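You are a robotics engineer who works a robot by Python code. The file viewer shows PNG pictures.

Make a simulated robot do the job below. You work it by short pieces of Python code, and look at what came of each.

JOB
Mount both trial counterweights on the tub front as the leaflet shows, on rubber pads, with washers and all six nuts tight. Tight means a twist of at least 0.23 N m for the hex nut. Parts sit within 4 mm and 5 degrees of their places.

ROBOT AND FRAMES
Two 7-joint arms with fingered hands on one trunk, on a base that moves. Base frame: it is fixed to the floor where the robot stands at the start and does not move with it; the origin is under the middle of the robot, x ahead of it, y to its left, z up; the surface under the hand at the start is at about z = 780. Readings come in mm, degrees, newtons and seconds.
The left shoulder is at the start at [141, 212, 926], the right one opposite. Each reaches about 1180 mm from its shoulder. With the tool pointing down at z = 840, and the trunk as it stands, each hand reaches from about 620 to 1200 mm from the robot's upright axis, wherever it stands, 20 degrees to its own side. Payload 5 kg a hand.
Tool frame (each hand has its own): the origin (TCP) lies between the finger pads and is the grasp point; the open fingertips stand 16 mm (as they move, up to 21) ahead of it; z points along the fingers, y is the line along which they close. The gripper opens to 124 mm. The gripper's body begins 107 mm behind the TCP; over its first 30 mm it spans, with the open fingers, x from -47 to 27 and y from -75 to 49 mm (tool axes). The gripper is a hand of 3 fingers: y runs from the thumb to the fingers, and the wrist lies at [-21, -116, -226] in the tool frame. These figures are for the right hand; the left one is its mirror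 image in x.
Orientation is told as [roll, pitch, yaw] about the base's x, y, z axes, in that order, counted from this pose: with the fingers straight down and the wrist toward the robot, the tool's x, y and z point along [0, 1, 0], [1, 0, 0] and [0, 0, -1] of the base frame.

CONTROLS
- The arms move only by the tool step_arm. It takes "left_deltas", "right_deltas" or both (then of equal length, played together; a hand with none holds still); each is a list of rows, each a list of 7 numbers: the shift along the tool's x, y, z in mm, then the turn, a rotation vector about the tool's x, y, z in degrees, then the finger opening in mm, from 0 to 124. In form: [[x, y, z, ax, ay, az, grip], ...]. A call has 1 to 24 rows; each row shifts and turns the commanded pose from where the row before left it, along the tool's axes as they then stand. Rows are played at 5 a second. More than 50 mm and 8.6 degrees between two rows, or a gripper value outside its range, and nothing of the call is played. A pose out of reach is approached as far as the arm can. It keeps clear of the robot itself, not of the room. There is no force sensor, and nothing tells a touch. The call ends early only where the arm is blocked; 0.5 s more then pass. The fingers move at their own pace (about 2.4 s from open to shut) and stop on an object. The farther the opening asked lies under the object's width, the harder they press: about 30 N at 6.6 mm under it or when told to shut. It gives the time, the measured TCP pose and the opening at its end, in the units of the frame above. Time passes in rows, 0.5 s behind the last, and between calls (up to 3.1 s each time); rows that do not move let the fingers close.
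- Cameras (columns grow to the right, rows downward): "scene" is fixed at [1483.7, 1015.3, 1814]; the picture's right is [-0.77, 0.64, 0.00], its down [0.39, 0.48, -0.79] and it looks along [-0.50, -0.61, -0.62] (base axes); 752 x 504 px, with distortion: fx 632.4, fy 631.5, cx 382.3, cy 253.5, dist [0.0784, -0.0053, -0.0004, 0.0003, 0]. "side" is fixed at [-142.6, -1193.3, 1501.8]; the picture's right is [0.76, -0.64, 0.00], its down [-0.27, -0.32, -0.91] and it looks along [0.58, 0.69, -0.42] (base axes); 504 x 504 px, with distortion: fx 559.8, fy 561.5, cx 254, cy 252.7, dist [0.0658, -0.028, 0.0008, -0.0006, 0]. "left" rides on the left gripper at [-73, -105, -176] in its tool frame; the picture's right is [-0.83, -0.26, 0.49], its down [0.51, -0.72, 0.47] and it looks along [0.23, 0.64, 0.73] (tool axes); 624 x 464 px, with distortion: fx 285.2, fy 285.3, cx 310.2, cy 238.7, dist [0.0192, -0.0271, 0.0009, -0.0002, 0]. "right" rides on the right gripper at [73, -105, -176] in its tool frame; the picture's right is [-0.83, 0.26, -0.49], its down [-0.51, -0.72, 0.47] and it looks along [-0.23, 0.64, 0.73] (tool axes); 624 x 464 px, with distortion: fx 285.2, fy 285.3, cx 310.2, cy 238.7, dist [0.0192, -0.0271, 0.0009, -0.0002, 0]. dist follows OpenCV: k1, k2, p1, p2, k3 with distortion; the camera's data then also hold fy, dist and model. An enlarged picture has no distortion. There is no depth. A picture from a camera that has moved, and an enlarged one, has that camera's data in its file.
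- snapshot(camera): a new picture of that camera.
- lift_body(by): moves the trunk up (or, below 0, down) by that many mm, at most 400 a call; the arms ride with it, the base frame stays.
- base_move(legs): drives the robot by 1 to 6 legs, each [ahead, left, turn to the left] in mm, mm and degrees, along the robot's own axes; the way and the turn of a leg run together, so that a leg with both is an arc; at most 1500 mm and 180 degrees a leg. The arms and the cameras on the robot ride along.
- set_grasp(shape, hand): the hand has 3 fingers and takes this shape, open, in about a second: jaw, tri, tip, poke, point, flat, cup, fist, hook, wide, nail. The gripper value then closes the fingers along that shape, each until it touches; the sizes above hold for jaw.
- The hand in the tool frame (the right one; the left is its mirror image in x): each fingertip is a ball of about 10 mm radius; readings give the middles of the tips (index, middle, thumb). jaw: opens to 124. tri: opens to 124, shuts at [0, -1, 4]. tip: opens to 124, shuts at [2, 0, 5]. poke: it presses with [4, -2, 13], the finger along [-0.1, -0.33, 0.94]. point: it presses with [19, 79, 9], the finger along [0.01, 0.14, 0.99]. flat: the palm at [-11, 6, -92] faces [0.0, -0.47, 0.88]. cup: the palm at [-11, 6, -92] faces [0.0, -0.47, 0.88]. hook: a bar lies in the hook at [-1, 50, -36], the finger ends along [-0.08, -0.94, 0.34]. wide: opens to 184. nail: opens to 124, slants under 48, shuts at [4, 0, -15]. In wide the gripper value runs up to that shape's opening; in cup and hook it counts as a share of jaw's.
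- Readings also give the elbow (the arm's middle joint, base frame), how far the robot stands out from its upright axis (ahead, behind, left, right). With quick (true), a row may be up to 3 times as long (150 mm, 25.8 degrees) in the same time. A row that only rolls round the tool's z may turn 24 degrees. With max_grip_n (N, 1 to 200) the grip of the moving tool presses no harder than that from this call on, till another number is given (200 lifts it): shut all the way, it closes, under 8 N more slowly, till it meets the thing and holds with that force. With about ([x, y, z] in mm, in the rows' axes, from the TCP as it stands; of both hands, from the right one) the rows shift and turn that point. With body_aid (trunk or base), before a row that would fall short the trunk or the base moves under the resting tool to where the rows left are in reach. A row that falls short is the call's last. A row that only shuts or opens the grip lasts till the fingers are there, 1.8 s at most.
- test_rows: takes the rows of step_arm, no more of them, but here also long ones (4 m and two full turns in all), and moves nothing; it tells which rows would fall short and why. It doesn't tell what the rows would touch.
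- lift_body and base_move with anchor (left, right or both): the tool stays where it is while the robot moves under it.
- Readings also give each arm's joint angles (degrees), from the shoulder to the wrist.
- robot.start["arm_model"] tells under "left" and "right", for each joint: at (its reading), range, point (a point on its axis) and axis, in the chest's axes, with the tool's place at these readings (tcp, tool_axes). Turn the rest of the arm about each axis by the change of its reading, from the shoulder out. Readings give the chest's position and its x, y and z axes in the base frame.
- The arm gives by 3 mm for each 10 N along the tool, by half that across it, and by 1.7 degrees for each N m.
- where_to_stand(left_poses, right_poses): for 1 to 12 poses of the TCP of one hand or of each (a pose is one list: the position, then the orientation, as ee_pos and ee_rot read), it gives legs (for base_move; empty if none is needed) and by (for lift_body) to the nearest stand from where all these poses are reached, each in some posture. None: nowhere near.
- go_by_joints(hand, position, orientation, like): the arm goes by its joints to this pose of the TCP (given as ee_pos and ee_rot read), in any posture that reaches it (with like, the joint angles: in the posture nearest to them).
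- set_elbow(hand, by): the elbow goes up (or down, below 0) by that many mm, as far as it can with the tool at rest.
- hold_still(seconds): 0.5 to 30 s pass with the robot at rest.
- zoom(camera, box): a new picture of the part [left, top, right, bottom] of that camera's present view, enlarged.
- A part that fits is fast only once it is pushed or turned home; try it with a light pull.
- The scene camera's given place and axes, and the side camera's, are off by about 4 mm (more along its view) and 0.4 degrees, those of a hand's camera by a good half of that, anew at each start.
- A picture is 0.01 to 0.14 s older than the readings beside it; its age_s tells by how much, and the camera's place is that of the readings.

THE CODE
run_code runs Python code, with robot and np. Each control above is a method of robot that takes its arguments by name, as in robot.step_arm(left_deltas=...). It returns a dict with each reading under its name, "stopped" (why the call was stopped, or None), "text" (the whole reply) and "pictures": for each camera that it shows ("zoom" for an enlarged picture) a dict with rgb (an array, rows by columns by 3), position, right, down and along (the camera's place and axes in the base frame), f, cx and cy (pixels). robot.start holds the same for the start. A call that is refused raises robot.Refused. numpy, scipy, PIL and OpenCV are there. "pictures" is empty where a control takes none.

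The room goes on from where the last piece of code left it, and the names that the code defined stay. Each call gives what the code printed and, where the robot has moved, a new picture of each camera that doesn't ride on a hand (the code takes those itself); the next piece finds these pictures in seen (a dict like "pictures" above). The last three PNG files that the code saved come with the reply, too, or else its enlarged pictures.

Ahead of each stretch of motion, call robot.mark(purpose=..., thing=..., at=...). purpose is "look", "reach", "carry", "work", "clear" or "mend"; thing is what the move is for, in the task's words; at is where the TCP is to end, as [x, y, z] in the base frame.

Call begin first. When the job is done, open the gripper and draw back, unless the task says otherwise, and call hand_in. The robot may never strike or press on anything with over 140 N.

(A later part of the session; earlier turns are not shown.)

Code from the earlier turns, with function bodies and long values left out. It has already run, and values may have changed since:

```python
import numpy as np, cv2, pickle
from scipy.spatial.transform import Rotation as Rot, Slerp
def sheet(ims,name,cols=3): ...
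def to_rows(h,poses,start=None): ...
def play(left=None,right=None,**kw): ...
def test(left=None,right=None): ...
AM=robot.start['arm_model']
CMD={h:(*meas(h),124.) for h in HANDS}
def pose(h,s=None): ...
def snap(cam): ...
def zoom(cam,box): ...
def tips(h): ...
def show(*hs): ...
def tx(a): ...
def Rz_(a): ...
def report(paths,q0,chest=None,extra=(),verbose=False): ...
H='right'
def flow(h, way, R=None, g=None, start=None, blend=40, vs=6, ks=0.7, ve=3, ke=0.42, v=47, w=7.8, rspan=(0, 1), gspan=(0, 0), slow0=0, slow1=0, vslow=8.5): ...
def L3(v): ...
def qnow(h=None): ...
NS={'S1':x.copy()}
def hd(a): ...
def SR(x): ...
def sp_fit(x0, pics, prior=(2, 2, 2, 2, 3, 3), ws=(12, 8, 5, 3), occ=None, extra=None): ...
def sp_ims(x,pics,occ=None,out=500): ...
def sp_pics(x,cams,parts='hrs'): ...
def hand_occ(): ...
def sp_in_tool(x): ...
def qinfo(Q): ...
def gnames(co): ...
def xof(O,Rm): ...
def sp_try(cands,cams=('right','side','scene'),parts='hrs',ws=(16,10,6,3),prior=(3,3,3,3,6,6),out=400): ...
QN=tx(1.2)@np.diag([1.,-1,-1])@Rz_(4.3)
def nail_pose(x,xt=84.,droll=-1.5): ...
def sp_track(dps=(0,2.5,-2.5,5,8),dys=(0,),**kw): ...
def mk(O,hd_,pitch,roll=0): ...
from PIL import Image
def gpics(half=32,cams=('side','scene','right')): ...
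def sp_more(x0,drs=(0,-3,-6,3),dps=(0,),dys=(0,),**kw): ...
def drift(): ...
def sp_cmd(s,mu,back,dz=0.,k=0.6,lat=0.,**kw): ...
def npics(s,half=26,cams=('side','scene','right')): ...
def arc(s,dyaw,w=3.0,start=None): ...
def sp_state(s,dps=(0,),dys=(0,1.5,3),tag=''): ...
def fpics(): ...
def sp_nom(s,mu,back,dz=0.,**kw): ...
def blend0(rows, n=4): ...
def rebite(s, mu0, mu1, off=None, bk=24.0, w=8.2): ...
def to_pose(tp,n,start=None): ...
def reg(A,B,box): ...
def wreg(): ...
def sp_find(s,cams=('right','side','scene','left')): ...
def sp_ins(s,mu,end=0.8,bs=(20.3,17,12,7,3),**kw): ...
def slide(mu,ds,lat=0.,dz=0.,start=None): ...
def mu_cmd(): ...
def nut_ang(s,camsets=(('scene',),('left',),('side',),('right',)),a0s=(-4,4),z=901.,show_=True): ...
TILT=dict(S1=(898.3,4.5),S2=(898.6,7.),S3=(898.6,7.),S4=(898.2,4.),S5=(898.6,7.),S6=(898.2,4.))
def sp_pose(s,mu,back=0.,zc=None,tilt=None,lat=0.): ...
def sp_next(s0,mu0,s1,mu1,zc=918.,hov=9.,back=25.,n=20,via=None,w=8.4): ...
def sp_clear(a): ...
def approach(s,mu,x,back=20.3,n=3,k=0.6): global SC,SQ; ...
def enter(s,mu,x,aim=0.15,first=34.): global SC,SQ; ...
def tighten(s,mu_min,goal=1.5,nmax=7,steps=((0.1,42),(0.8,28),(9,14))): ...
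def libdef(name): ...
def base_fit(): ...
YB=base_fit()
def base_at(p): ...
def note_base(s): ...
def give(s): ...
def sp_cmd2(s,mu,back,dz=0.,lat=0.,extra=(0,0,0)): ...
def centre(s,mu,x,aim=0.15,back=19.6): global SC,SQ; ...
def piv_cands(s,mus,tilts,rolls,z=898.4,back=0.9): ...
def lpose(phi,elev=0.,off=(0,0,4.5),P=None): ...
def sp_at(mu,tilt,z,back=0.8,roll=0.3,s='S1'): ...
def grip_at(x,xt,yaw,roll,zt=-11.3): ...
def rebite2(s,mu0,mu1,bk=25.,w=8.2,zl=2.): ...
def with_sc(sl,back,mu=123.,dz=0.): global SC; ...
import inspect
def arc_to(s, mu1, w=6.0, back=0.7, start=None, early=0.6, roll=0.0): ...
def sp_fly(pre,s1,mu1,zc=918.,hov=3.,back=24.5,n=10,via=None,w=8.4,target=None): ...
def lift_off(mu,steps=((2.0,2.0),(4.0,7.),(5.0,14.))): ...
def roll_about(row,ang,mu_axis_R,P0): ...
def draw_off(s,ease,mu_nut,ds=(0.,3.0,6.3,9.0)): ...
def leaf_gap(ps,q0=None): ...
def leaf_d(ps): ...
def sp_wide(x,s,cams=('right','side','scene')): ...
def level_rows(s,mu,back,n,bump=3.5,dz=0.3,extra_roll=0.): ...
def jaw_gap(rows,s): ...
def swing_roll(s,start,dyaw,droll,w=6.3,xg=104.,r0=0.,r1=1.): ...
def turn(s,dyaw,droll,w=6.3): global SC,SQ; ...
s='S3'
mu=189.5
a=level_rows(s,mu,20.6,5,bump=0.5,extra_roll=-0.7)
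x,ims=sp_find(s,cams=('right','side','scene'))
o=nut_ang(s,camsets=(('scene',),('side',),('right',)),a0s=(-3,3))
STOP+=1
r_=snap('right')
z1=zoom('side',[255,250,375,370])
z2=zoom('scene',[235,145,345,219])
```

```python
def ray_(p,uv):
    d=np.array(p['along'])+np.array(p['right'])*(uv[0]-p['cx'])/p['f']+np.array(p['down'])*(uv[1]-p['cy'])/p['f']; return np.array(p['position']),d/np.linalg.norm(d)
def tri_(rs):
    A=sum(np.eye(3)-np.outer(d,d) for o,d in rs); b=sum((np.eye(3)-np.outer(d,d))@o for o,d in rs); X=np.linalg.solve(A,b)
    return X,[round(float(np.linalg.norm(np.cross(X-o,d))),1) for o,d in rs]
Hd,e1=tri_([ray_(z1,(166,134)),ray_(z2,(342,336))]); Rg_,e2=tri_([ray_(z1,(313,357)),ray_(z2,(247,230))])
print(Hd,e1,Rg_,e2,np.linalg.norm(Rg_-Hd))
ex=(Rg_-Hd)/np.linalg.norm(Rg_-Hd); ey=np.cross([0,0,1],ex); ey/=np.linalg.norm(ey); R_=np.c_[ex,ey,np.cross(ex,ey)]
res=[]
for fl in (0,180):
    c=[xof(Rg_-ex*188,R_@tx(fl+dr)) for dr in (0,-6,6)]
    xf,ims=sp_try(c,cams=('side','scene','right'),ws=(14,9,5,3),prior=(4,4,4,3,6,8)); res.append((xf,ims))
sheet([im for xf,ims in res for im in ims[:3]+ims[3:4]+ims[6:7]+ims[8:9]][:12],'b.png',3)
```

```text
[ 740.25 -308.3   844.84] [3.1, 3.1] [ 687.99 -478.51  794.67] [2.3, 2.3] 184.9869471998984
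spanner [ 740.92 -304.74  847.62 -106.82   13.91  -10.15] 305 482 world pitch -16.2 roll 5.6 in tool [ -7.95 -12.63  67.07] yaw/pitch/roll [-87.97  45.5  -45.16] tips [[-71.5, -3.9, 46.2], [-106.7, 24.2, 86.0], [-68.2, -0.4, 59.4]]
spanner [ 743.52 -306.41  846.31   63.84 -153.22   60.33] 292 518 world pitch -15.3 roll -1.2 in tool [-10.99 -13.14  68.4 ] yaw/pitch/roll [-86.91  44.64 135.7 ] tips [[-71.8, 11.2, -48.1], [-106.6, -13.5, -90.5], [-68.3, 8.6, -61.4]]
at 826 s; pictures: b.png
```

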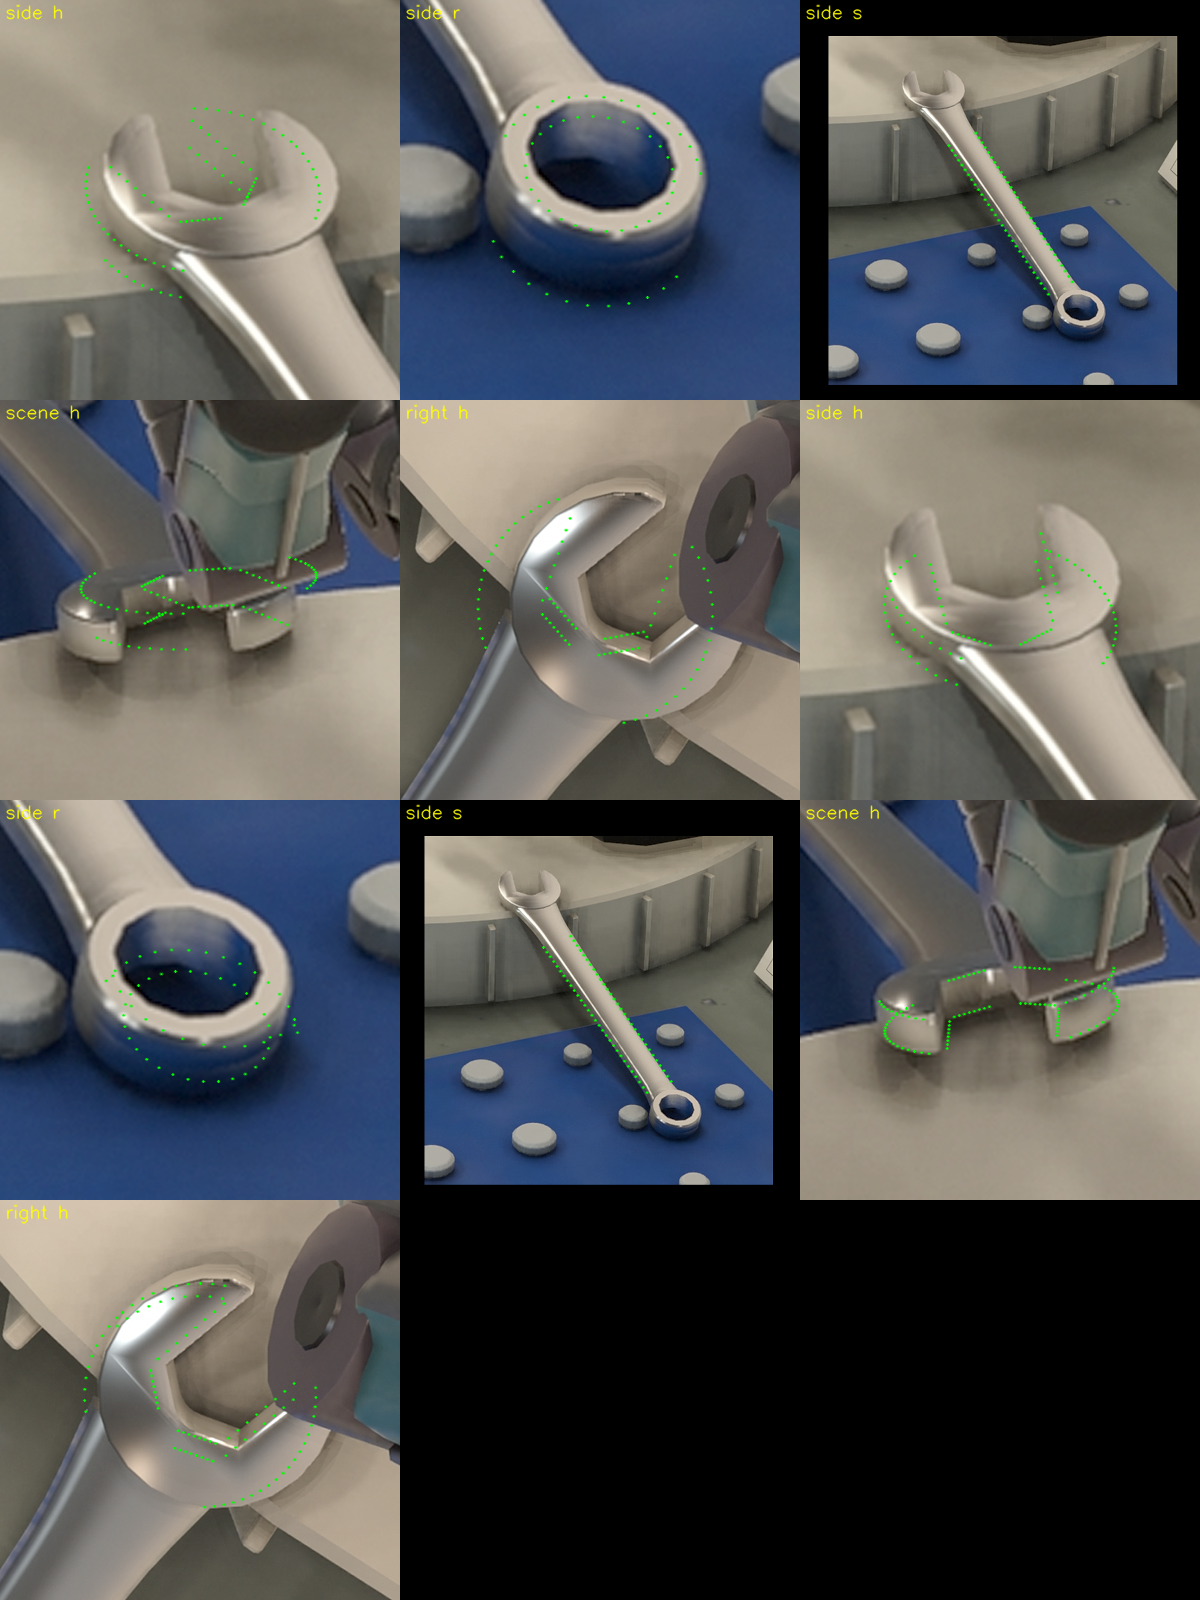

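```python
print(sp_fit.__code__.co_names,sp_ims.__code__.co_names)
SR_true=SR; MIR=np.diag([1.,-1,1])
def spm_try(cands,cams=('right','side','scene'),parts='hrs',ws=(16,10,6,3),prior=(3,3,3,3,6,6),out=400):
    # face-down spanner: pose x has z up, the outline is mirrored in y
    global SR
    SR=lambda x: SR_true(x)@MIR
    try:
        pics=sp_pics(cands[0],cams,parts); occ=hand_occ(); best=None
        for x1 in cands:
            x,i,n=sp_fit(x1,pics,prior,ws,occ)
            if best is None or i>best[1]: best=(x,i,n)
        x,i,n=best; ims=sp_ims(x,pics,occ,out)
    finally: SR=SR_true
    c,Q=sp_in_tool(x); Rs=SR(x)
    print('spanner(m)',x.round(2),i,n,'world pitch %.1f roll %.1f'%(np.degrees(np.arcsin(Rs[2,0])),np.degrees(np.arcsin(Rs[2,1]))),'in tool',c.round(2),'yaw/pitch/roll',qinfo(Q),'tips',((tips(H)-x[:3])@Rs).round(1).tolist())
    return x,ims
c=[xof(np.array([743.5,-306.4,847.])+d_,R_@tx(dr)) for dr in (0,-5,5) for d_ in ([0,0,0],[-2,1,0])]
xm,ims=spm_try(c,cams=('side','scene','right'),ws=(14,9,5,3),prior=(4,4,4,3,6,8))
xm,ims=spm_try([xm],cams=('side','scene','right'),ws=(5,3,2),prior=(4,4,4,3,6,8)); sheet(ims,'b.png')
print('ring',xm[:3]+SR(xm)[:,0]*188,'pinch',xm[:3]+SR(xm)[:,0]*91)
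print(AM['left']['range'],AM['right']['range']); show('left')
```

```text
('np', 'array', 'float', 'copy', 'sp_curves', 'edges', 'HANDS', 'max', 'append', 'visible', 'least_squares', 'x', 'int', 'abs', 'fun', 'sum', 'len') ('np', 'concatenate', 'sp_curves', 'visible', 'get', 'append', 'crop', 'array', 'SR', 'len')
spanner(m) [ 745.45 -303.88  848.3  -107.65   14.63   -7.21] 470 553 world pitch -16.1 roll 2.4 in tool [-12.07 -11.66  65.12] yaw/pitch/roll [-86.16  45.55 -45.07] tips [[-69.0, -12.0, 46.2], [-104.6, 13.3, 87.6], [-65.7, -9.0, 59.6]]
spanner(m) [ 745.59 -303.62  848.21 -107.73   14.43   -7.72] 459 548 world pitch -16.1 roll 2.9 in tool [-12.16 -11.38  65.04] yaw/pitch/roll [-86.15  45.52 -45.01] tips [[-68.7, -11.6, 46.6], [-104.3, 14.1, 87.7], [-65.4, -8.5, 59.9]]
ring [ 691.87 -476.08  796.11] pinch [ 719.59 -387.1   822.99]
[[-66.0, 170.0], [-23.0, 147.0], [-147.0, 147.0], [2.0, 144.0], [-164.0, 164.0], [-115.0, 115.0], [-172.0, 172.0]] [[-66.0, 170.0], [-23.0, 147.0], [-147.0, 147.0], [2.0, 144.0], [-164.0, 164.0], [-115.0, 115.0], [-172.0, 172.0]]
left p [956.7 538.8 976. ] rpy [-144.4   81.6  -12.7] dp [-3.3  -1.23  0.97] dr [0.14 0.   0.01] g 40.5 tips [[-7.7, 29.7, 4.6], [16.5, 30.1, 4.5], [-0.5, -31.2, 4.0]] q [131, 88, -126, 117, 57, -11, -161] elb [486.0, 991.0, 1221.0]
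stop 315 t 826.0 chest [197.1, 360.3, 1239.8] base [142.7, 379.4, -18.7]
at 826 s; pictures: b.png
```

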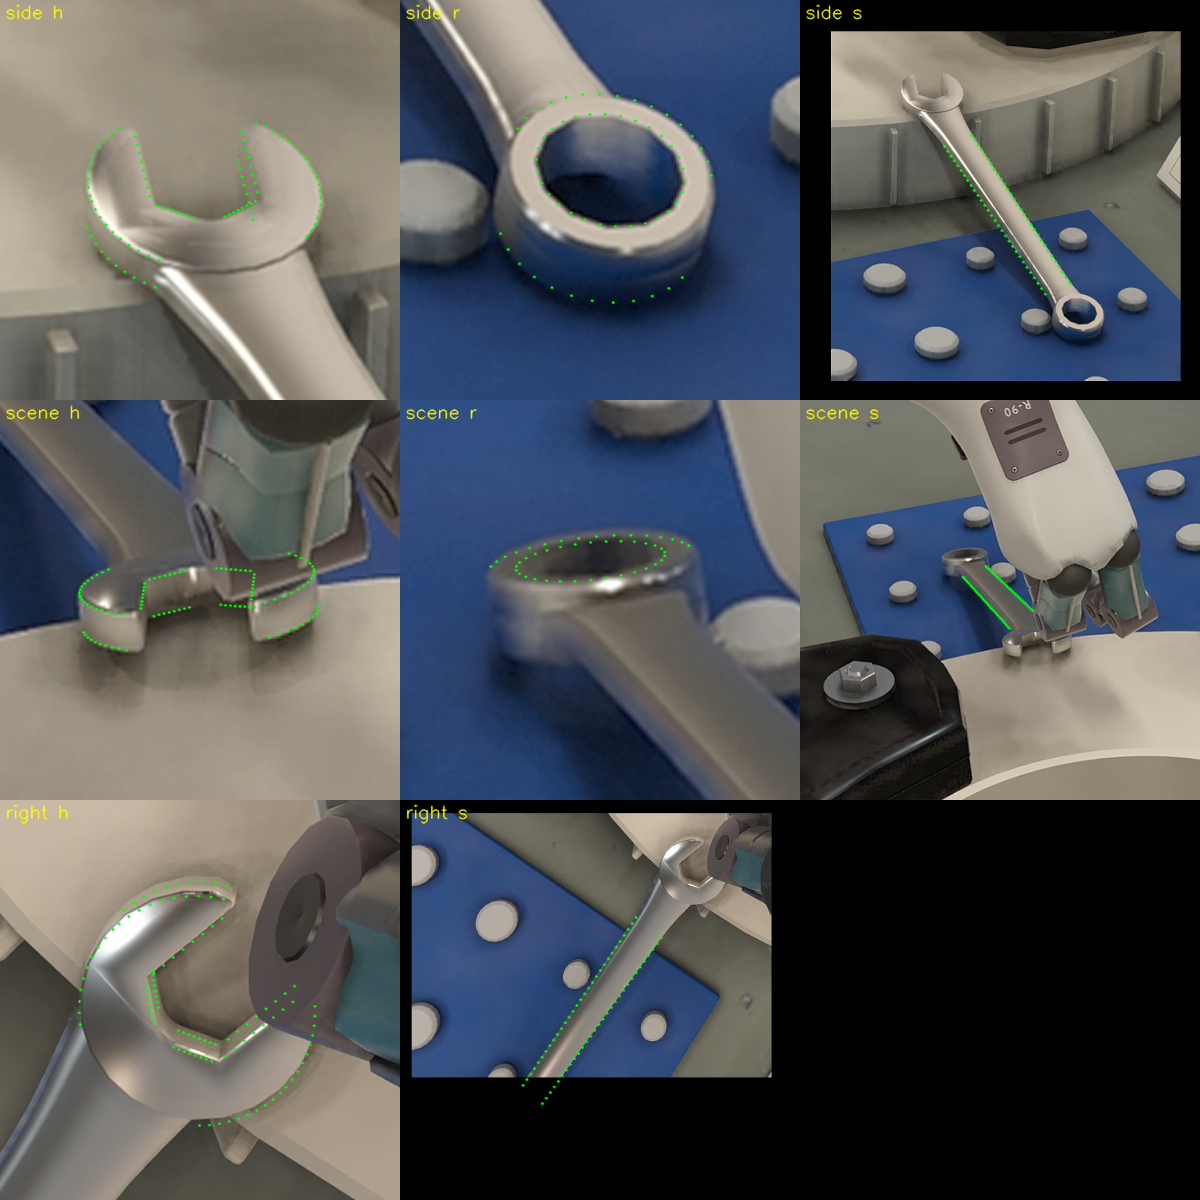

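```python
def grip_rev(xm,xt=90.,roll=3.5,zt=-10.2):
    Q=QN@tx(roll-1.1)@Rz_(180); Rs_=SR(xm); Rh=Rs_@Q.T; G=np.array(xm[:3])+Rs_@np.array([xt,-(1.91-1.77*(xt-42)/123),0]); return G-Rh@np.array([3.7,-0.5,zt]),Rh,Q
Pp,Rp,Qr=grip_rev(xm); print(Pp.round(1),Rp.round(2))
def lpose2(P,phi,roll,elev=0.,off=(2.5,0.5,3)):
    # left hand on the ring at P; roll 0 = thumb on top, 180 = thumb below (spanner hanging at 90)
    z0=hd(phi); n=np.array([0,0,1.]); Rl=np.c_[np.cross(-n,z0),-n,z0]@Rz_(roll)@tx(elev)
    return np.array(P)-Rl@np.array(off),Rl
print(lpose2([0,0,0],-48,90)[1].round(2))
def lroll(P,phi0,phi1,r0,r1,e0,e1,P1=None,n=12,g=0.):
    P1=P if P1 is None else P1
    return [(*lpose2(np.array(P)+(np.array(P1)-np.array(P))*u,phi0+(phi1-phi0)*u,r0+(r1-r0)*u,e0+(e1-e0)*u),g) for u in np.linspace(0,1,n+1)[1:]]
ql=qnow('left'); pl,Rl,_=CMD['left']; P0=pl+Rl@np.array([2.5,0.5,3])
for P in ([850,330,1130],[800,250,1140],[880,420,1060],[900,330,1060],[800,150,1140]):
    for phi in (-40,-60):
        for eA in (0,-20):
            a1=lroll(P0,-48,phi,0,180,8,eA,P1=P,n=26,g=46.)
            a2=lroll(P,phi,-45,180,0,eA,8,n=26)
            print(P,phi,eA,report({'left':a1},{'left':ql}),report({'left':a1+a2},{'left':ql})[-42:])
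```

```text
[ 719.8 -387.   812.5] [[ 0.36  0.91  0.19]
 [ 0.89 -0.39  0.23]
 [ 0.28  0.09 -0.95]]
[[-0.    0.74  0.67]
 [-0.    0.67 -0.74]
 [-1.   -0.    0.  ]]
[850, 330, 1130] -40 0  | left margin -30 (j3) room 125 dq 24.9 err 43.0 end [156, 28, -178, 128, -52, -111, -194] 3.0 end [111, 73, -85, 139, 39, -48, -121]
[850, 330, 1130] -40 -20  | left margin -33 (j3) room 140 dq 15.1 err 89.9 end [155, 25, -181, 117, -49, -112, -170] 9.9 end [109, 73, -84, 139, 39, -48, -121]
[850, 330, 1130] -60 0  | left margin -36 (j3) room 154 dq 19.4 err 32.2 end [152, 22, -183, 116, -62, -115, -170] 2.2 end [110, 73, -84, 139, 39, -48, -121]
[850, 330, 1130] -60 -20  | left margin -12 (j3) room 91 dq 14.6 err 52.7 end [137, 41, -160, 103, -81, -113, -170] 2.7 end [109, 73, -82, 139, 39, -48, -121]
[800, 250, 1140] -40 0  | left margin -37 (j3) room 107 dq 40.2 err 125.6 end [166, -7, -181, 136, -14, -110, -170] 5.6 end [117, 61, -90, 141, 34, -59, -110]
[800, 250, 1140] -40 -20  | left margin -31 (j3) room 160 dq 15.1 err 95.5 end [163, 0, -179, 129, -21, -113, -170] 5.5 end [117, 61, -89, 141, 34, -59, -110]
[800, 250, 1140] -60 0  | left margin -21 (j3) room 156 dq 18.3 err 58.8 end [147, 23, -168, 115, -61, -111, -170] 8.8 end [117, 61, -90, 141, 34, -59, -109]
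[800, 250, 1140] -60 -20  | left margin -21 (j3) room 83 dq 16.3 err 69.8 end [146, 26, -169, 111, -67, -115, -170] 9.8 end [117, 61, -90, 141, 34, -59, -110]
[880, 420, 1060] -40 0  | left margin -22 (j3) room 72 dq 18.3 err 67.5 end [146, 55, -170, 106, -84, -93, -170] .5 end [159, 80, -147, 135, 24, -27, -111]
[880, 420, 1060] -40 -20  | left margin -12 (j3) room 46 dq 15.8 err 78.8 end [129, 51, -156, 97, -80, -111, -170] .8 end [129, 84, -115, 135, 32, -30, -122]
[880, 420, 1060] -60 0  | left margin 1 (j1) room 98 dq 201.8 err 117.1 end [-65, 105, 58, 107, -112, -69, -169] 7.1 end [-15, 102, 26, 135, 20, -26, -106]
[880, 420, 1060] -60 -20  | left margin 1 (j3) room 30 dq 149.4 err 150.4 end [3, 71, 5, 123, -119, -54, -169] 40.2 end [46, -3, 26, 135, -144, 104, -30]
[900, 330, 1060] -40 0  | left margin -40 (j3) room 71 dq 27.6 err 65.2 end [149, 9, -188, 118, -31, -115, -171] .2 end [135, 68, -123, 131, 21, -35, -103]
[900, 330, 1060] -40 -20  | left margin -18 (j3) room 70 dq 15.8 err 87.2 end [135, 34, -165, 97, -62, -112, -169] 7.2 end [112, 71, -96, 131, 29, -39, -116]
[900, 330, 1060] -60 0  | left margin -35 (j3) room 94 dq 19.3 err 24.6 end [142, 21, -183, 105, -60, -116, -169] 4.6 end [148, 64, -138, 131, 13, -33, -90]
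[900, 330, 1060] -60 -20  | left margin 2 (j3) room 24 dq 15.5 err 42.7 end [120, 43, -145, 88, -87, -111, -170] .7 end [127, 70, -114, 131, 24, -37, -108]
[800, 150, 1140] -40 0  | left margin -46 (j7) room 108 dq 62.3 err 82.5 end [138, 24, -144, 125, -46, -108, -219] 82.5 end [81, 35, -51, 136, 28, -83, -131]
[800, 150, 1140] -40 -20  | left margin -19 (j3) room 125 dq 15.1 err 83.0 end [160, -8, -167, 123, -8, -112, -180] 83.0 end [60, 11, -27, 136, 17, -96, -162]
[800, 150, 1140] -60 0  | left margin -25 (j3) room 132 dq 29.2 err 37.3 end [156, -5, -173, 123, -28, -117, -170] 7.3 end [122, 45, -95, 136, 30, -66, -100]
[800, 150, 1140] -60 -20  | left margin -19 (j3) room 98 dq 15.0 err 74.4 end [148, 11, -167, 109, -51, -112, -169] 74.4 end [87, 39, -57, 136, 29, -80, -126]
at 826 s; pictures: none, as the robot has not moved
```

```python
for P in ([950,400,1010],[900,380,1040],[950,330,1040],[880,300,1100],[1000,400,1010]):
    for phi in (-30,-55):
        for eA in (0,-20,20):
            a1=lroll(P0,-48,phi,0,-180,8,eA,P1=P,n=26,g=46.)
            a2=lroll(P,phi,-40,-180,0,eA,8,n=26)
            print(P,phi,eA,report({'left':a1},{'left':ql}),report({'left':a1+a2},{'left':ql})[-42:])
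print(lpose2([0,0,0],-48,-180,20)[1].round(2))
```

```text
[950, 400, 1010] -30 0  | left margin 2 (j7) room 54 dq 210.4 err 337.9 end [-63, 122, 44, 110, 107, 91, -34] 7.9 end [-12, 143, -4, 119, 115, 31, -169]
[950, 400, 1010] -30 -20  | left margin -24 (j3) room -30 dq 148.4 err 390.8 end [35, 0, 14, 96, 160, -48, -145] 90.8 end [44, 58, -20, 125, 40, -49, -154]
[950, 400, 1010] -30 20  | left margin -25 (j6) room 115 dq 134.0 err 491.3 end [32, 49, -16, 120, 123, 22, -80] 91.3 end [81, 74, -68, 125, 29, -36, -126]
[950, 400, 1010] -55 0  | left margin 2 (j1) room 220 dq 158.9 err 101.3 end [-64, 95, 73, 121, 159, -22, -168] 1.3 end [-63, 106, 72, 125, 20, -32, -109]
[950, 400, 1010] -55 -20  | left margin 1 (j7) room 224 dq 181.2 err 82.2 end [-64, 101, 78, 111, 155, -43, -169] 2.2 end [-63, 106, 71, 125, 19, -32, -109]
[950, 400, 1010] -55 20  | left margin -5 (j7) room 72 dq 106.7 err 164.3 end [36, 17, 16, 108, 100, -45, -64] 164.3 end [39, 43, -7, 125, 42, -60, -169]
[900, 380, 1040] -30 0  | left margin -2 (j7) room 84 dq 102.9 err 59.7 end [-63, 120, 47, 119, 106, 91, -42] 59.7 end [-6, 143, -5, 126, 115, 29, -170]
[900, 380, 1040] -30 -20  | left margin -75 (j2) room 13 dq 177.2 err 302.0 end [-58, 138, 30, 106, 105, 123, -36] 02.0 end [-6, 144, -5, 126, 116, 30, -170]
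[900, 380, 1040] -30 20  | left margin 2 (j7) room 154 dq 120.7 err 14.5 end [27, 40, -8, 129, 147, 20, -112] 37.3 end [108, 76, -96, 133, -157, 40, 68]
[900, 380, 1040] -55 0  | left margin 2 (j7) room 38 dq 119.5 err 80.3 end [34, 3, 21, 110, 118, -49, -85]  80.3 end [38, 37, -3, 133, 38, -70, -169]
[900, 380, 1040] -55 -20  | left margin 1 (j7) room 225 dq 191.2 err 88.5 end [-64, 98, 77, 119, 159, -37, -169] 8.5 end [-63, 105, 75, 133, 21, -39, -109]
[900, 380, 1040] -55 20  | left margin 3 (j7) room 135 dq 48.0 err 74.1 end [29, 49, -6, 118, 151, -11, -97] 74.1 end [48, 62, -25, 133, 36, -53, -143]
[950, 330, 1040] -30 0  | left margin 2 (j7) room 84 dq 162.2 err 130.1 end [-61, 129, 46, 112, 113, 92, -39] 30.1 end [-12, 145, 4, 118, 118, 25, -169]
[950, 330, 1040] -30 -20  | left margin -6 (j3) room 17 dq 171.2 err 87.2 end [-63, 138, 41, 99, 106, 112, -35] 87.2 end [-12, 145, 4, 118, 120, 26, -170]
[950, 330, 1040] -30 20  | left margin 2 (j7) room 164 dq 153.2 err 293.6 end [-63, 118, 60, 121, 128, 66, -51] 93.6 end [-12, 144, 5, 118, 118, 24, -170]
[950, 330, 1040] -55 0  | left margin 3 (j7) room 22 dq 109.1 err 19.1 end [38, 11, 9, 103, 129, -39, -97] 19.1 end [50, 42, -19, 125, 36, -64, -159]
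[950, 330, 1040] -55 -20  | left margin -8 (j1) room 13 dq 191.5 err 102.3 end [-74, 131, 58, 91, 86, 98, -9] 102.3 end [-33, 122, 40, 125, 8, -35, -80]
[950, 330, 1040] -55 20  | left margin 2 (j5) room 164 dq 166.3 err 52.3 end [-63, 113, 62, 111, 93, 44, -13] 52.3 end [-12, 143, 5, 118, 117, 23, -169]
[880, 300, 1100] -30 0  | left margin 2 (j7) room 144 dq 163.0 err 50.7 end [-63, 125, 55, 124, 113, 89, -52]  50.7 end [-1, 144, 4, 127, 121, 19, -169]
[880, 300, 1100] -30 -20  | left margin -18 (j1) room 73 dq 220.5 err 105.9 end [-81, 128, 71, 112, -88, -95, 131] 05.9 end [-33, 120, 49, 135, -159, 45, 91]
[880, 300, 1100] -30 20  | left margin 2 (j7) room 206 dq 64.8 err 205.8 end [103, 64, -98, 133, 136, 65, -69] 5.8 end [166, 52, -159, 120, 106, 5, -170]
[880, 300, 1100] -55 0  | left margin 2 (j5) room 144 dq 181.6 err 393.1 end [-52, 122, 44, 117, -84, -77, 159] 93.1 end [-59, 114, 80, 135, -152, 51, 73]
[880, 300, 1100] -55 -20  | left margin -2 (j1) room 227 dq 193.6 err 71.8 end [-68, 108, 86, 139, 166, 35, -102] 71.8 end [-19, 130, 32, 135, 12, -42, -71]
[880, 300, 1100] -55 20  | left margin 2 (j7) room 212 dq 170.2 err 41.2 end [-63, 109, 68, 124, 106, 40, -29]  42.2 end [-1, 143, 5, 127, 119, 18, -168]
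[1000, 400, 1010] -30 0  | left margin 2 (j7) room 5 dq 105.7 err 306.2 end [37, 1, 18, 103, 125, -30, -112] 06.2 end [46, 47, -13, 118, 44, -55, -168]
[1000, 400, 1010] -30 -20  | left margin -5 (j1) room -16 dq 207.1 err 105.6 end [-71, 133, 48, 89, 102, 109, -25] 5.6 end [-58, 109, 67, 118, 23, -27, -110]
[1000, 400, 1010] -30 20  | left margin -187 (j1) room 192 dq 251.3 err 469.8 end [-195, 42, 180, 122, 135, 71, -17] .8 end [-196, 18, 171, 118, 132, 44, -170]
[1000, 400, 1010] -55 0  | left margin 2 (j7) room 54 dq 97.2 err 168.4 end [-57, 126, 36, 92, 92, 87, 0] 8.4 end [-62, 108, 72, 118, 24, -28, -113]
[1000, 400, 1010] -55 -20  | left margin 1 (j1) room 224 dq 155.3 err 40.4 end [-65, 118, 86, 77, 156, -78, -169] 27.5 end [-46, 111, 52, 118, 15, -25, -98]
[1000, 400, 1010] -55 20  | left margin -11 (j5) room 217 dq 175.9 err 58.1 end [-63, 105, 81, 108, 176, -2, -90] 58.1 end [-16, 143, 0, 113, 116, 29, -170]
[[ 0.74  0.23  0.63]
 [ 0.67 -0.25 -0.7 ]
 [ 0.    0.94 -0.34]]
at 826 s; pictures: none, as the robot has not moved
```

```python
def tst(h,poses):
    r=robot.test_rows(**{h+'_deltas':to_rows(h,poses)}) if False else None
    return test(**{h:poses})
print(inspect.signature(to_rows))
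for sg in (-1,1):
  for P in ([950,400,1030],[1050,330,1030],[900,300,1120]):
    for phi in (-30,-60):
        a1=lroll(P0,-48,phi,0,sg*180,8,15,P1=P,n=12,g=46.); a2=lroll(P,phi,-40,sg*180,0,15,8,n=12)
        try: t=test(left=a1+a2)
        except Exception as e: t='ERR '+str(e)
        print(sg,P,phi,t[:330].replace('\n',' | '))
```

```text
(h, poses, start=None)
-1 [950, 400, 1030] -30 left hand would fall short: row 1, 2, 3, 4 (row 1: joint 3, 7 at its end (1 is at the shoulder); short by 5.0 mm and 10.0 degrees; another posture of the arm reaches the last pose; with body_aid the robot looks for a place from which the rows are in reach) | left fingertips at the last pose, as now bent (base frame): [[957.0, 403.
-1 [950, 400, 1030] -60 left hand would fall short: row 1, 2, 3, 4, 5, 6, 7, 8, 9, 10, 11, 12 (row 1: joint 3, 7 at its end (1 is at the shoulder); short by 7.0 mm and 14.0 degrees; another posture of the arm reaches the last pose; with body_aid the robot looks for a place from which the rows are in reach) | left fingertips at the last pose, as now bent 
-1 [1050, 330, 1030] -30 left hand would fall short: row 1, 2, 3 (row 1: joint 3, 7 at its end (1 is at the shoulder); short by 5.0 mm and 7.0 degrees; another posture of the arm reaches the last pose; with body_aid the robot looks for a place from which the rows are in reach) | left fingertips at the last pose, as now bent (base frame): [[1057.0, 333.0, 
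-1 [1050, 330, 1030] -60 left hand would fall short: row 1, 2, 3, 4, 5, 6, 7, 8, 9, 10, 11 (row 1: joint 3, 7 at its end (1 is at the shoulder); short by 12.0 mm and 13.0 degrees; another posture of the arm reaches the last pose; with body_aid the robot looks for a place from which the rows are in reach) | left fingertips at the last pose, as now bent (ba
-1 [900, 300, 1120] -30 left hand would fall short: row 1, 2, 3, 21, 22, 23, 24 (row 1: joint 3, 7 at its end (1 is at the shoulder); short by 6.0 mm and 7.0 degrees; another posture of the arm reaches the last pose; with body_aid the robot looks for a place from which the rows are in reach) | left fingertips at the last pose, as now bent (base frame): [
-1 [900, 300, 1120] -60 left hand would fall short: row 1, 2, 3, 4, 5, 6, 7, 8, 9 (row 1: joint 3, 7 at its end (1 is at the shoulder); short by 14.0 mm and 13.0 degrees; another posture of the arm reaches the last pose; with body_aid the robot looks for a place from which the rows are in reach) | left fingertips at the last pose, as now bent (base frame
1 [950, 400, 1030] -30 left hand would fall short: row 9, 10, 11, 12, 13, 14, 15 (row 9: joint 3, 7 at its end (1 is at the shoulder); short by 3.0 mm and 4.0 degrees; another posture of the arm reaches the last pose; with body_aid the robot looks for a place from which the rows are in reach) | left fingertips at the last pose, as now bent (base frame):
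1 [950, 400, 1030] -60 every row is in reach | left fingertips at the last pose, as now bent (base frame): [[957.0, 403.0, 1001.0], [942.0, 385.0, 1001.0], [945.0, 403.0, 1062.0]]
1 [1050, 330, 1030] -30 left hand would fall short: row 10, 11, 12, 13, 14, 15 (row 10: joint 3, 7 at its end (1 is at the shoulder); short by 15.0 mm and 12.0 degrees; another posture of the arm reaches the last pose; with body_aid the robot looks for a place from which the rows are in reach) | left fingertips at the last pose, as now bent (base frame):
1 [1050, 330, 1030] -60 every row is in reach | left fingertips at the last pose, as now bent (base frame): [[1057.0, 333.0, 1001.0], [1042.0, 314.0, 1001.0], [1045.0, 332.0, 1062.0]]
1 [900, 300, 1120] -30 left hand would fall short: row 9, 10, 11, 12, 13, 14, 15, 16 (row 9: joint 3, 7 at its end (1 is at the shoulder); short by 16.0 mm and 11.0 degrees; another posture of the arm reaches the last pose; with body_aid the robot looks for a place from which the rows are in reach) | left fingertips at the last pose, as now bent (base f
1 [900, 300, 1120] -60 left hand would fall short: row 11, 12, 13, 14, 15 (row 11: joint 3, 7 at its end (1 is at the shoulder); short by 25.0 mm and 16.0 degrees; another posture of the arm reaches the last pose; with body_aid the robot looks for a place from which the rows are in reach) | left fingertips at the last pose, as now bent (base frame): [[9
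at 826 s; pictures: scene, side
```

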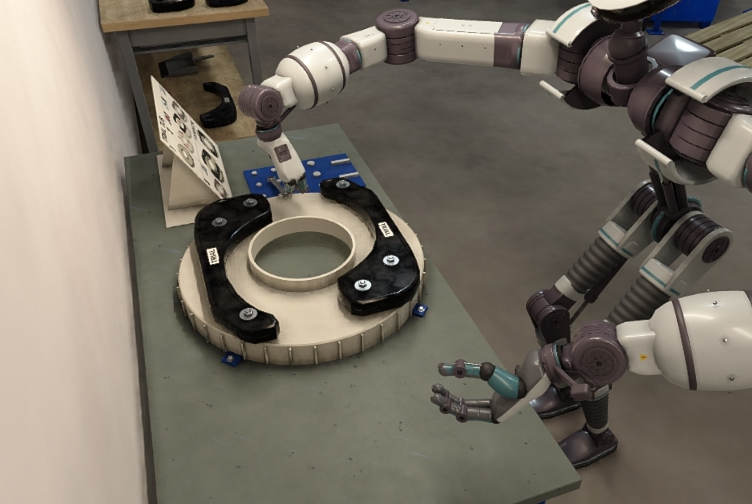

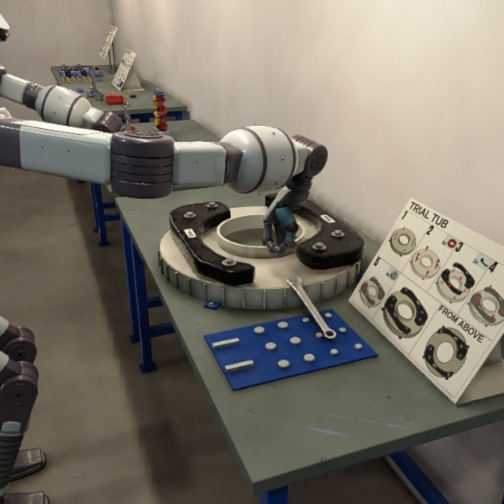

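```python
def tshort(t): return 'OK' if t.startswith('every') else t[t.find('short:')+7:][:90]
for P in ([850,300,1050],[900,300,1050],[900,380,1020],[950,300,1030],[850,200,1090],[950,200,1080]):
    for phi in (-70,-85):
        o=[]
        for rl in (180,195):
            a1=lroll(P0,-48,phi,0,rl,8,10,P1=P,n=13,g=46.); a2=lroll(P,phi,phi,rl,0,10,10,n=11)
            o.append(tshort(test(left=a1+a2)))
        a1=lroll(P0,-48,phi,0,180,8,10,P1=P,n=26,g=46.); a2=lroll(P,phi,phi,180,0,10,10,n=26)
        print(P,phi,o,report({'left':a1},{'left':ql}),report({'left':a1+a2},{'left':ql})[-42:])
```

```text
[850, 300, 1050] -70 ['OK', 'OK']  | left margin 3 (j7) room 122 dq 88.0 err 12.6 end [52, 61, -42, 114, -139, -31, -159] 12.6 end [49, -8, 22, 127, -133, 110, -42]
[850, 300, 1050] -85 ['OK', 'OK']  | left margin 14 (j7) room 122 dq 19.1 err 0.0 end [112, 64, -114, 105, -124, -59, -157]  0.0 end [148, 65, -140, 118, -8, 17, -90]
[900, 300, 1050] -70 ['OK', 'OK']  | left margin 3 (j7) room 122 dq 19.6 err 0.0 end [87, 66, -83, 107, -119, -45, -169] 1.7 end [146, 64, -138, 120, 78, -2, -169]
[900, 300, 1050] -85 ['OK', 'OK']  | left margin 15 (j7) room 122 dq 18.9 err 0.0 end [110, 61, -112, 97, -126, -61, -151] 0.0 end [132, 67, -120, 110, -27, 24, -74]
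[900, 380, 1020] -70 ['OK', 'OK']  | left margin 4 (j7) room 97 dq 20.1 err 0.0 end [112, 70, -119, 104, -115, -61, -168] 0.7 end [148, 74, -143, 118, 46, -1, -145]
[900, 380, 1020] -85 ['row 23, 24 (row 23: joint 3, 5 at its end (1 is at the shoulder); short by 2.0 mm and 8.0 ', 'row 23, 24 (row 23: joint 3, 5 at its end (1 is at the shoulder); short by 2.0 mm and 7.0 ']  | left margin 13 (j7) room 97 dq 19.1 err 0.0 end [108, 66, -112, 94, -132, -67, -147] .5 end [144, 66, -145, 108, -162, -27, 59]
[950, 300, 1030] -70 ['OK', 'OK']  | left margin 3 (j7) room 106 dq 19.8 err 0.0 end [108, 60, -111, 97, -111, -57, -169]  0.0 end [144, 59, -140, 111, 27, 6, -117]
[950, 300, 1030] -85 ['OK', 'OK']  | left margin 15 (j7) room 106 dq 19.1 err 0.0 end [107, 57, -109, 86, -129, -64, -146] .7 end [145, 55, -144, 101, -164, -27, 69]
[850, 200, 1090] -70 ['row 11, 12, 13, 14, 15 (row 11: joint 3, 7 at its end (1 is at the shoulder); short by 7.0', 'row 11, 12, 13, 14, 15, 16 (row 11: joint 3, 7 at its end (1 is at the shoulder); short by']  | left margin -38 (j3) room 154 dq 19.1 err 19.8 end [150, 1, -186, 114, -51, -115, -170] .8 end [153, 49, -143, 125, -17, -12, -60]
[850, 200, 1090] -85 ['OK', 'OK']  | left margin 7 (j7) room 154 dq 18.7 err 0.0 end [116, 55, -114, 106, -114, -53, -164] 0.0 end [151, 51, -141, 117, 21, 11, -108]
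[950, 200, 1080] -70 ['OK', 'OK']  | left margin -22 (j3) room 146 dq 19.4 err 7.8 end [144, 21, -170, 97, -68, -93, -169] 7.8 end [144, 50, -134, 110, -10, -1, -70]
[950, 200, 1080] -85 ['OK', 'OK']  | left margin 17 (j7) room 146 dq 18.4 err 0.0 end [113, 50, -110, 88, -121, -57, -151]  0.0 end [139, 51, -128, 101, -5, 21, -85]
at 826 s; pictures: scene, side
```

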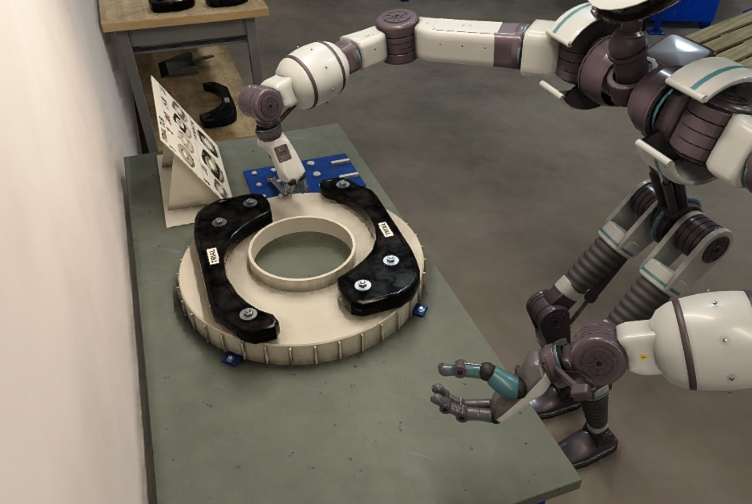

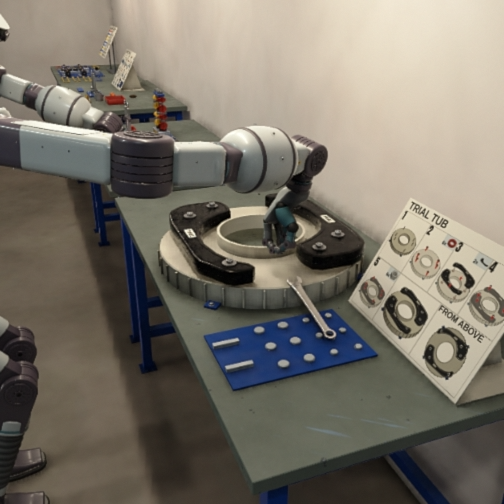

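```python
Pp,Rp,Qr=grip_rev(xm,90.,3.5,-9.5)
def Rcmd(R): return Rot.from_rotvec(-np.radians(YB[3:])).as_matrix()@R
pre=Pp-22*Rp[:,2]-base_at(Pp)
ap=flow(H,[np.array([735,-330,925.]),Pp-75*Rp[:,2],pre],R=Rcmd(Rp),g=26.,rspan=(0,0.78),gspan=(0,0.15))
print(len(ap),np.array([q[0] for q in ap]).round(0).tolist()); print(test(right=ap)[:30],report({H:ap},{H:qnow(H)}),leaf_d(ap))
PA=np.array([900,280,985.]); PB=np.array([840,270,985.]); phA,phB=-85.,-60.
SCr=(np.array(xm[:3])-Pp)@Rp
def rev_pose(ring,head_heading):
    Rs_=Rz_(head_heading+180); Rh=Rs_@Qr.T; O=ring-Rs_[:,0]*188; return O-Rh@SCr,Rh
P1,R1=rev_pose(PA,phA-90)
cr=flow(H,[Pp-40*Rp[:,2],np.array([730,-330,960.]),P1],R=R1,g=0.,start=(Pp,Rp,0.),rspan=(0.06,0.95))
xB=xof(PB+hd(phB+90)*188,Rz_(phB+90+180)); P2,R2,_=grip_at(xB,90.,-4,3.,zt=-9.5)
rr=flow(H,[P1+[0,0,45],np.array([860,110,1060.]),P2+[0,0,50],P2],R=R2,g=26.,start=(P1,R1,26.))
print(P1.round(),P2.round(),len(cr),len(rr))
for k,v in (('carry',ap+cr),('second',ap+cr+rr)): print(k,report({H:v},{H:qnow(H)}))
a1=lroll(P0,-48,phA,0,180,8,8,P1=PA,n=26,g=46.); a2=lroll(PA,phA,phB,180,0,8,8,P1=PB,n=26)
print(report({'left':a1},{'left':ql})); print(report({'left':a1+a2},{'left':ql},verbose=True))
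print(test(left=a1[1::2]+a2[2::3]+a2[-1:])[:200])
```

```text
20 [[747.0, -271.0, 904.0], [745.0, -283.0, 908.0], [743.0, -293.0, 912.0], [741.0, -303.0, 915.0], [738.0, -312.0, 916.0], [736.0, -320.0, 917.0], [734.0, -328.0, 917.0], [731.0, -336.0, 916.0], [729.0, -344.0, 915.0], [726.0, -352.0, 912.0], [723.0, -360.0, 909.0], [720.0, -368.0, 905.0], [717.0, -376.0, 900.0], [713.0, -385.0, 893.0], [711.0, -393.0, 881.0], [710.0, -397.0, 864.0], [711.0, -396.0, 851.0], [713.0, -395.0, 843.0], [714.0, -393.0, 838.0], [714.0, -393.0, 835.0]]
every row is in reach
right fi  | right margin 28 (j6) room 166 dq 11.0 err 0.0 end [102, 74, -95, 84, 93, -25, 16] 145.84286040240767
[806. 271. 976.] [928. 320. 976.] 24 17
carry  | right margin 28 (j6) room 154 dq 11.0 err 0.0 end [112, 26, -86, 93, 115, -63, -50]
second  | right margin 24 (j2) room 154 dq 11.0 err 0.0 end [113, 2, -84, 51, 122, -88, -85]
 | left margin 15 (j7) room 59 dq 20.0 err 0.0 end [105, 55, -113, 91, -125, -67, -156]
[[ 129   87 -125  117   49   -9 -155  492  986 1221]
 [ 124   86 -120  118   29  -11 -142  497  984 1219]
 [ 120   85 -117  119   14  -13 -134  502  981 1217]
 [ 117   85 -114  119    3  -16 -130  508  978 1214]
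 [ 114   84 -113  120   -7  -19 -128  514  975 1211]
 [ 112   83 -112  120  -15  -22 -127  520  971 1208]
 [ 111   82 -111  120  -23  -24 -126  527  967 1204]
 [ 109   81 -111  120  -30  -27 -127  534  962 1201]
 [ 108   80 -110  120  -36  -30 -127  541  957 1197]
 [ 107   78 -110  119  -43  -32 -128  549  952 1193]
 [ 106   77 -110  118  -49  -35 -129  556  947 1189]
 [ 105   76 -110  117  -55  -37 -131  564  941 1184]
 [ 104   75 -111  116  -61  -39 -132  571  935 1180]
 [ 103   73 -111  115  -67  -42 -133  579  928 1176]
 [ 103   72 -111  113  -72  -44 -135  587  921 1172]
 [ 103   71 -111  112  -78  -46 -136  595  914 1168]
 [ 102   69 -111  110  -83  -48 -138  603  906 1164]
 [ 102   68 -111  108  -88  -50 -139  611  898 1161]
 [ 102   66 -112  106  -93  -52 -141  619  889 1158]
 [ 102   65 -112  104  -98  -54 -143  627  880 1155]
 [ 103   63 -112  102 -103  -57 -145  635  870 1153]
 [ 103   62 -112   99 -107  -59 -147  644  860 1151]
 [ 103   60 -112   97 -112  -61 -149  652  850 1150]
 [ 104   59 -113   95 -116  -63 -151  660  839 1149]
 [ 104   57 -113   93 -120  -65 -153  668  828 1148]
 [ 105   55 -113   91 -125  -67 -156  676  817 1148]
 [ 104   56 -112   93 -120  -65 -154  671  823 1147]
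 [ 104   57 -112   96 -116  -62 -152  666  830 1146]
 [ 103   58 -112   98 -111  -60 -151  661  836 1145]
 [ 102   59 -111  101 -106  -57 -150  657  842 1144]
 [ 102   60 -111  104 -101  -55 -149  652  848 1144]
 [ 101   61 -110  106  -95  -53 -148  648  853 1143]
 [ 101   61 -110  109  -90  -51 -147  644  857 1143]
 [ 101   62 -109  111  -83  -49 -147  641  861 1144]
 [ 101   62 -109  113  -77  -48 -147  638  865 1144]
 [ 101   63 -109  115  -70  -47 -147  636  868 1146]
 [ 101   63 -108  118  -64  -46 -147  634  870 1148]
 [ 101   64 -108  119  -57  -45 -146  633  872 1150]
 [ 102   64 -108  121  -50  -44 -146  632  874 1153]
 [ 102   64 -108  123  -44  -44 -145  632  875 1156]
 [ 103   64 -108  124  -37  -43 -144  632  876 1159]
 [ 104   65 -108  126  -31  -43 -142  632  877 1163]
 [ 105   65 -107  127  -25  -42 -141  632  878 1167]
 [ 106   65 -107  128  -19  -41 -139  631  878 1170]
 [ 107   65 -107  128  -13  -40 -137  631  879 1174]
 [ 107   65 -107  129   -8  -39 -134  631  880 1177]
 [ 108   66 -106  129   -3  -37 -132  630  881 1181]
 [ 109   66 -106  130    2  -35 -129  630  883 1184]
 [ 109   66 -106  130    7  -33 -126  629  884 1186]
 [ 109   66 -105  130   12  -31 -123  627  886 1188]
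 [ 110   67 -105  130   16  -29 -121  626  887 1189]
 [ 110   67 -105  130   20  -26 -118  624  889 1190]]
 | left margin 14 (j4) room 59 dq 20.0 err 0.0 end [110, 67, -105, 130, 20, -26, -118]
every row is in reach
left fingertips at the last pose, as now bent (base frame): [[848.0, 269.0, 956.0], [827.0, 257.0, 956.0], [836.0, 273.0, 1017.0]]
at 826 s; pictures: scene, side
```

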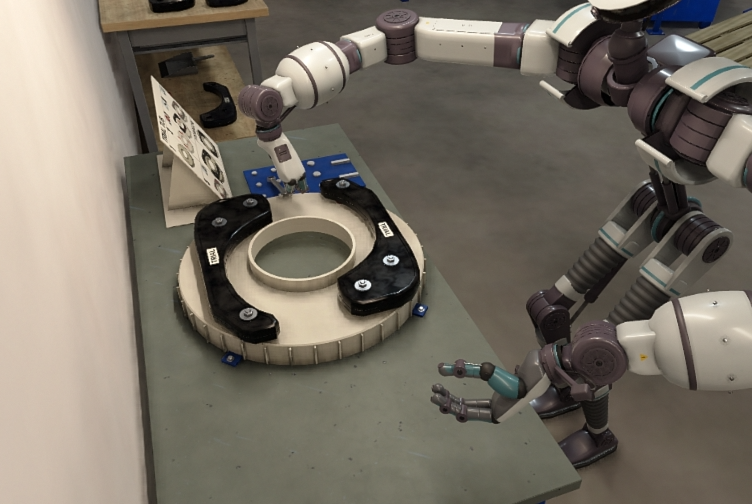

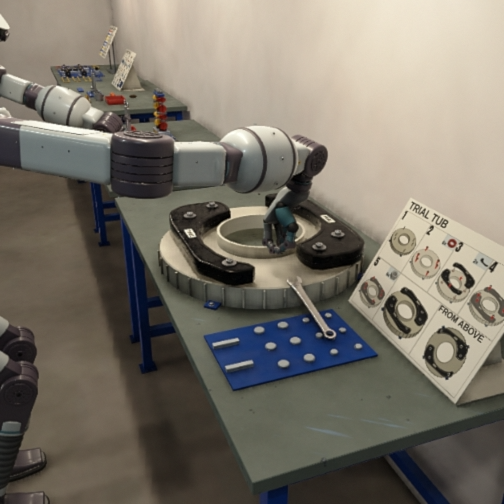

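```python
PA[2]=PB[2]=1005.
robot.mark(purpose='mend',thing='spanner',at=L3(ap[-1][0])); play(right=ap); show(H)
xm,ims=spm_try([xm],cams=('side','scene','right'),ws=(8,5,3,2),prior=(3,3,3,2,4,6))
P,R=pose(H); Pp,Rp,Qr=grip_rev(xm,90.,3.5,-9.5); print('to go (tool)',((Pp-P)@R).round(1),np.degrees(Rot.from_matrix(R.T@Rp).as_rotvec()).round(1))
sheet(ims,'b.png')
```

```text
right p [ 714.  -391.5  834.2] rpy [ 16.8  -4.9 -23.3] dp [-0.39  1.13 -0.3 ] dr [0.29 0.27 0.17] g 26.0 tips [[4.3, 23.5, -14.7], [-13.1, -3.9, -56.9], [3.1, -24.2, -16.5]] q [101, 74, -93, 84, 93, -26, 16] elb [150.0, -321.0, 1178.0]
stop 316 t 830.8 chest [197.3, 359.9, 1239.6] base [142.7, 379.4, -18.7]
spanner(m) [ 745.57 -304.35  847.73 -107.9    14.04   -8.16] 359 410 world pitch -15.9 roll 3.4 in tool [92.57 -4.36 13.33] yaw/pitch/roll [175.67  -0.42   2.78] tips [[90.3, 19.7, 28.4], [105.9, -10.9, 69.0], [87.9, -27.9, 27.8]]
to go (tool) [-1.   1.9 22.1] [-0.8 -0.5 -0. ]
at 831 s; pictures: scene, side, b.png
```

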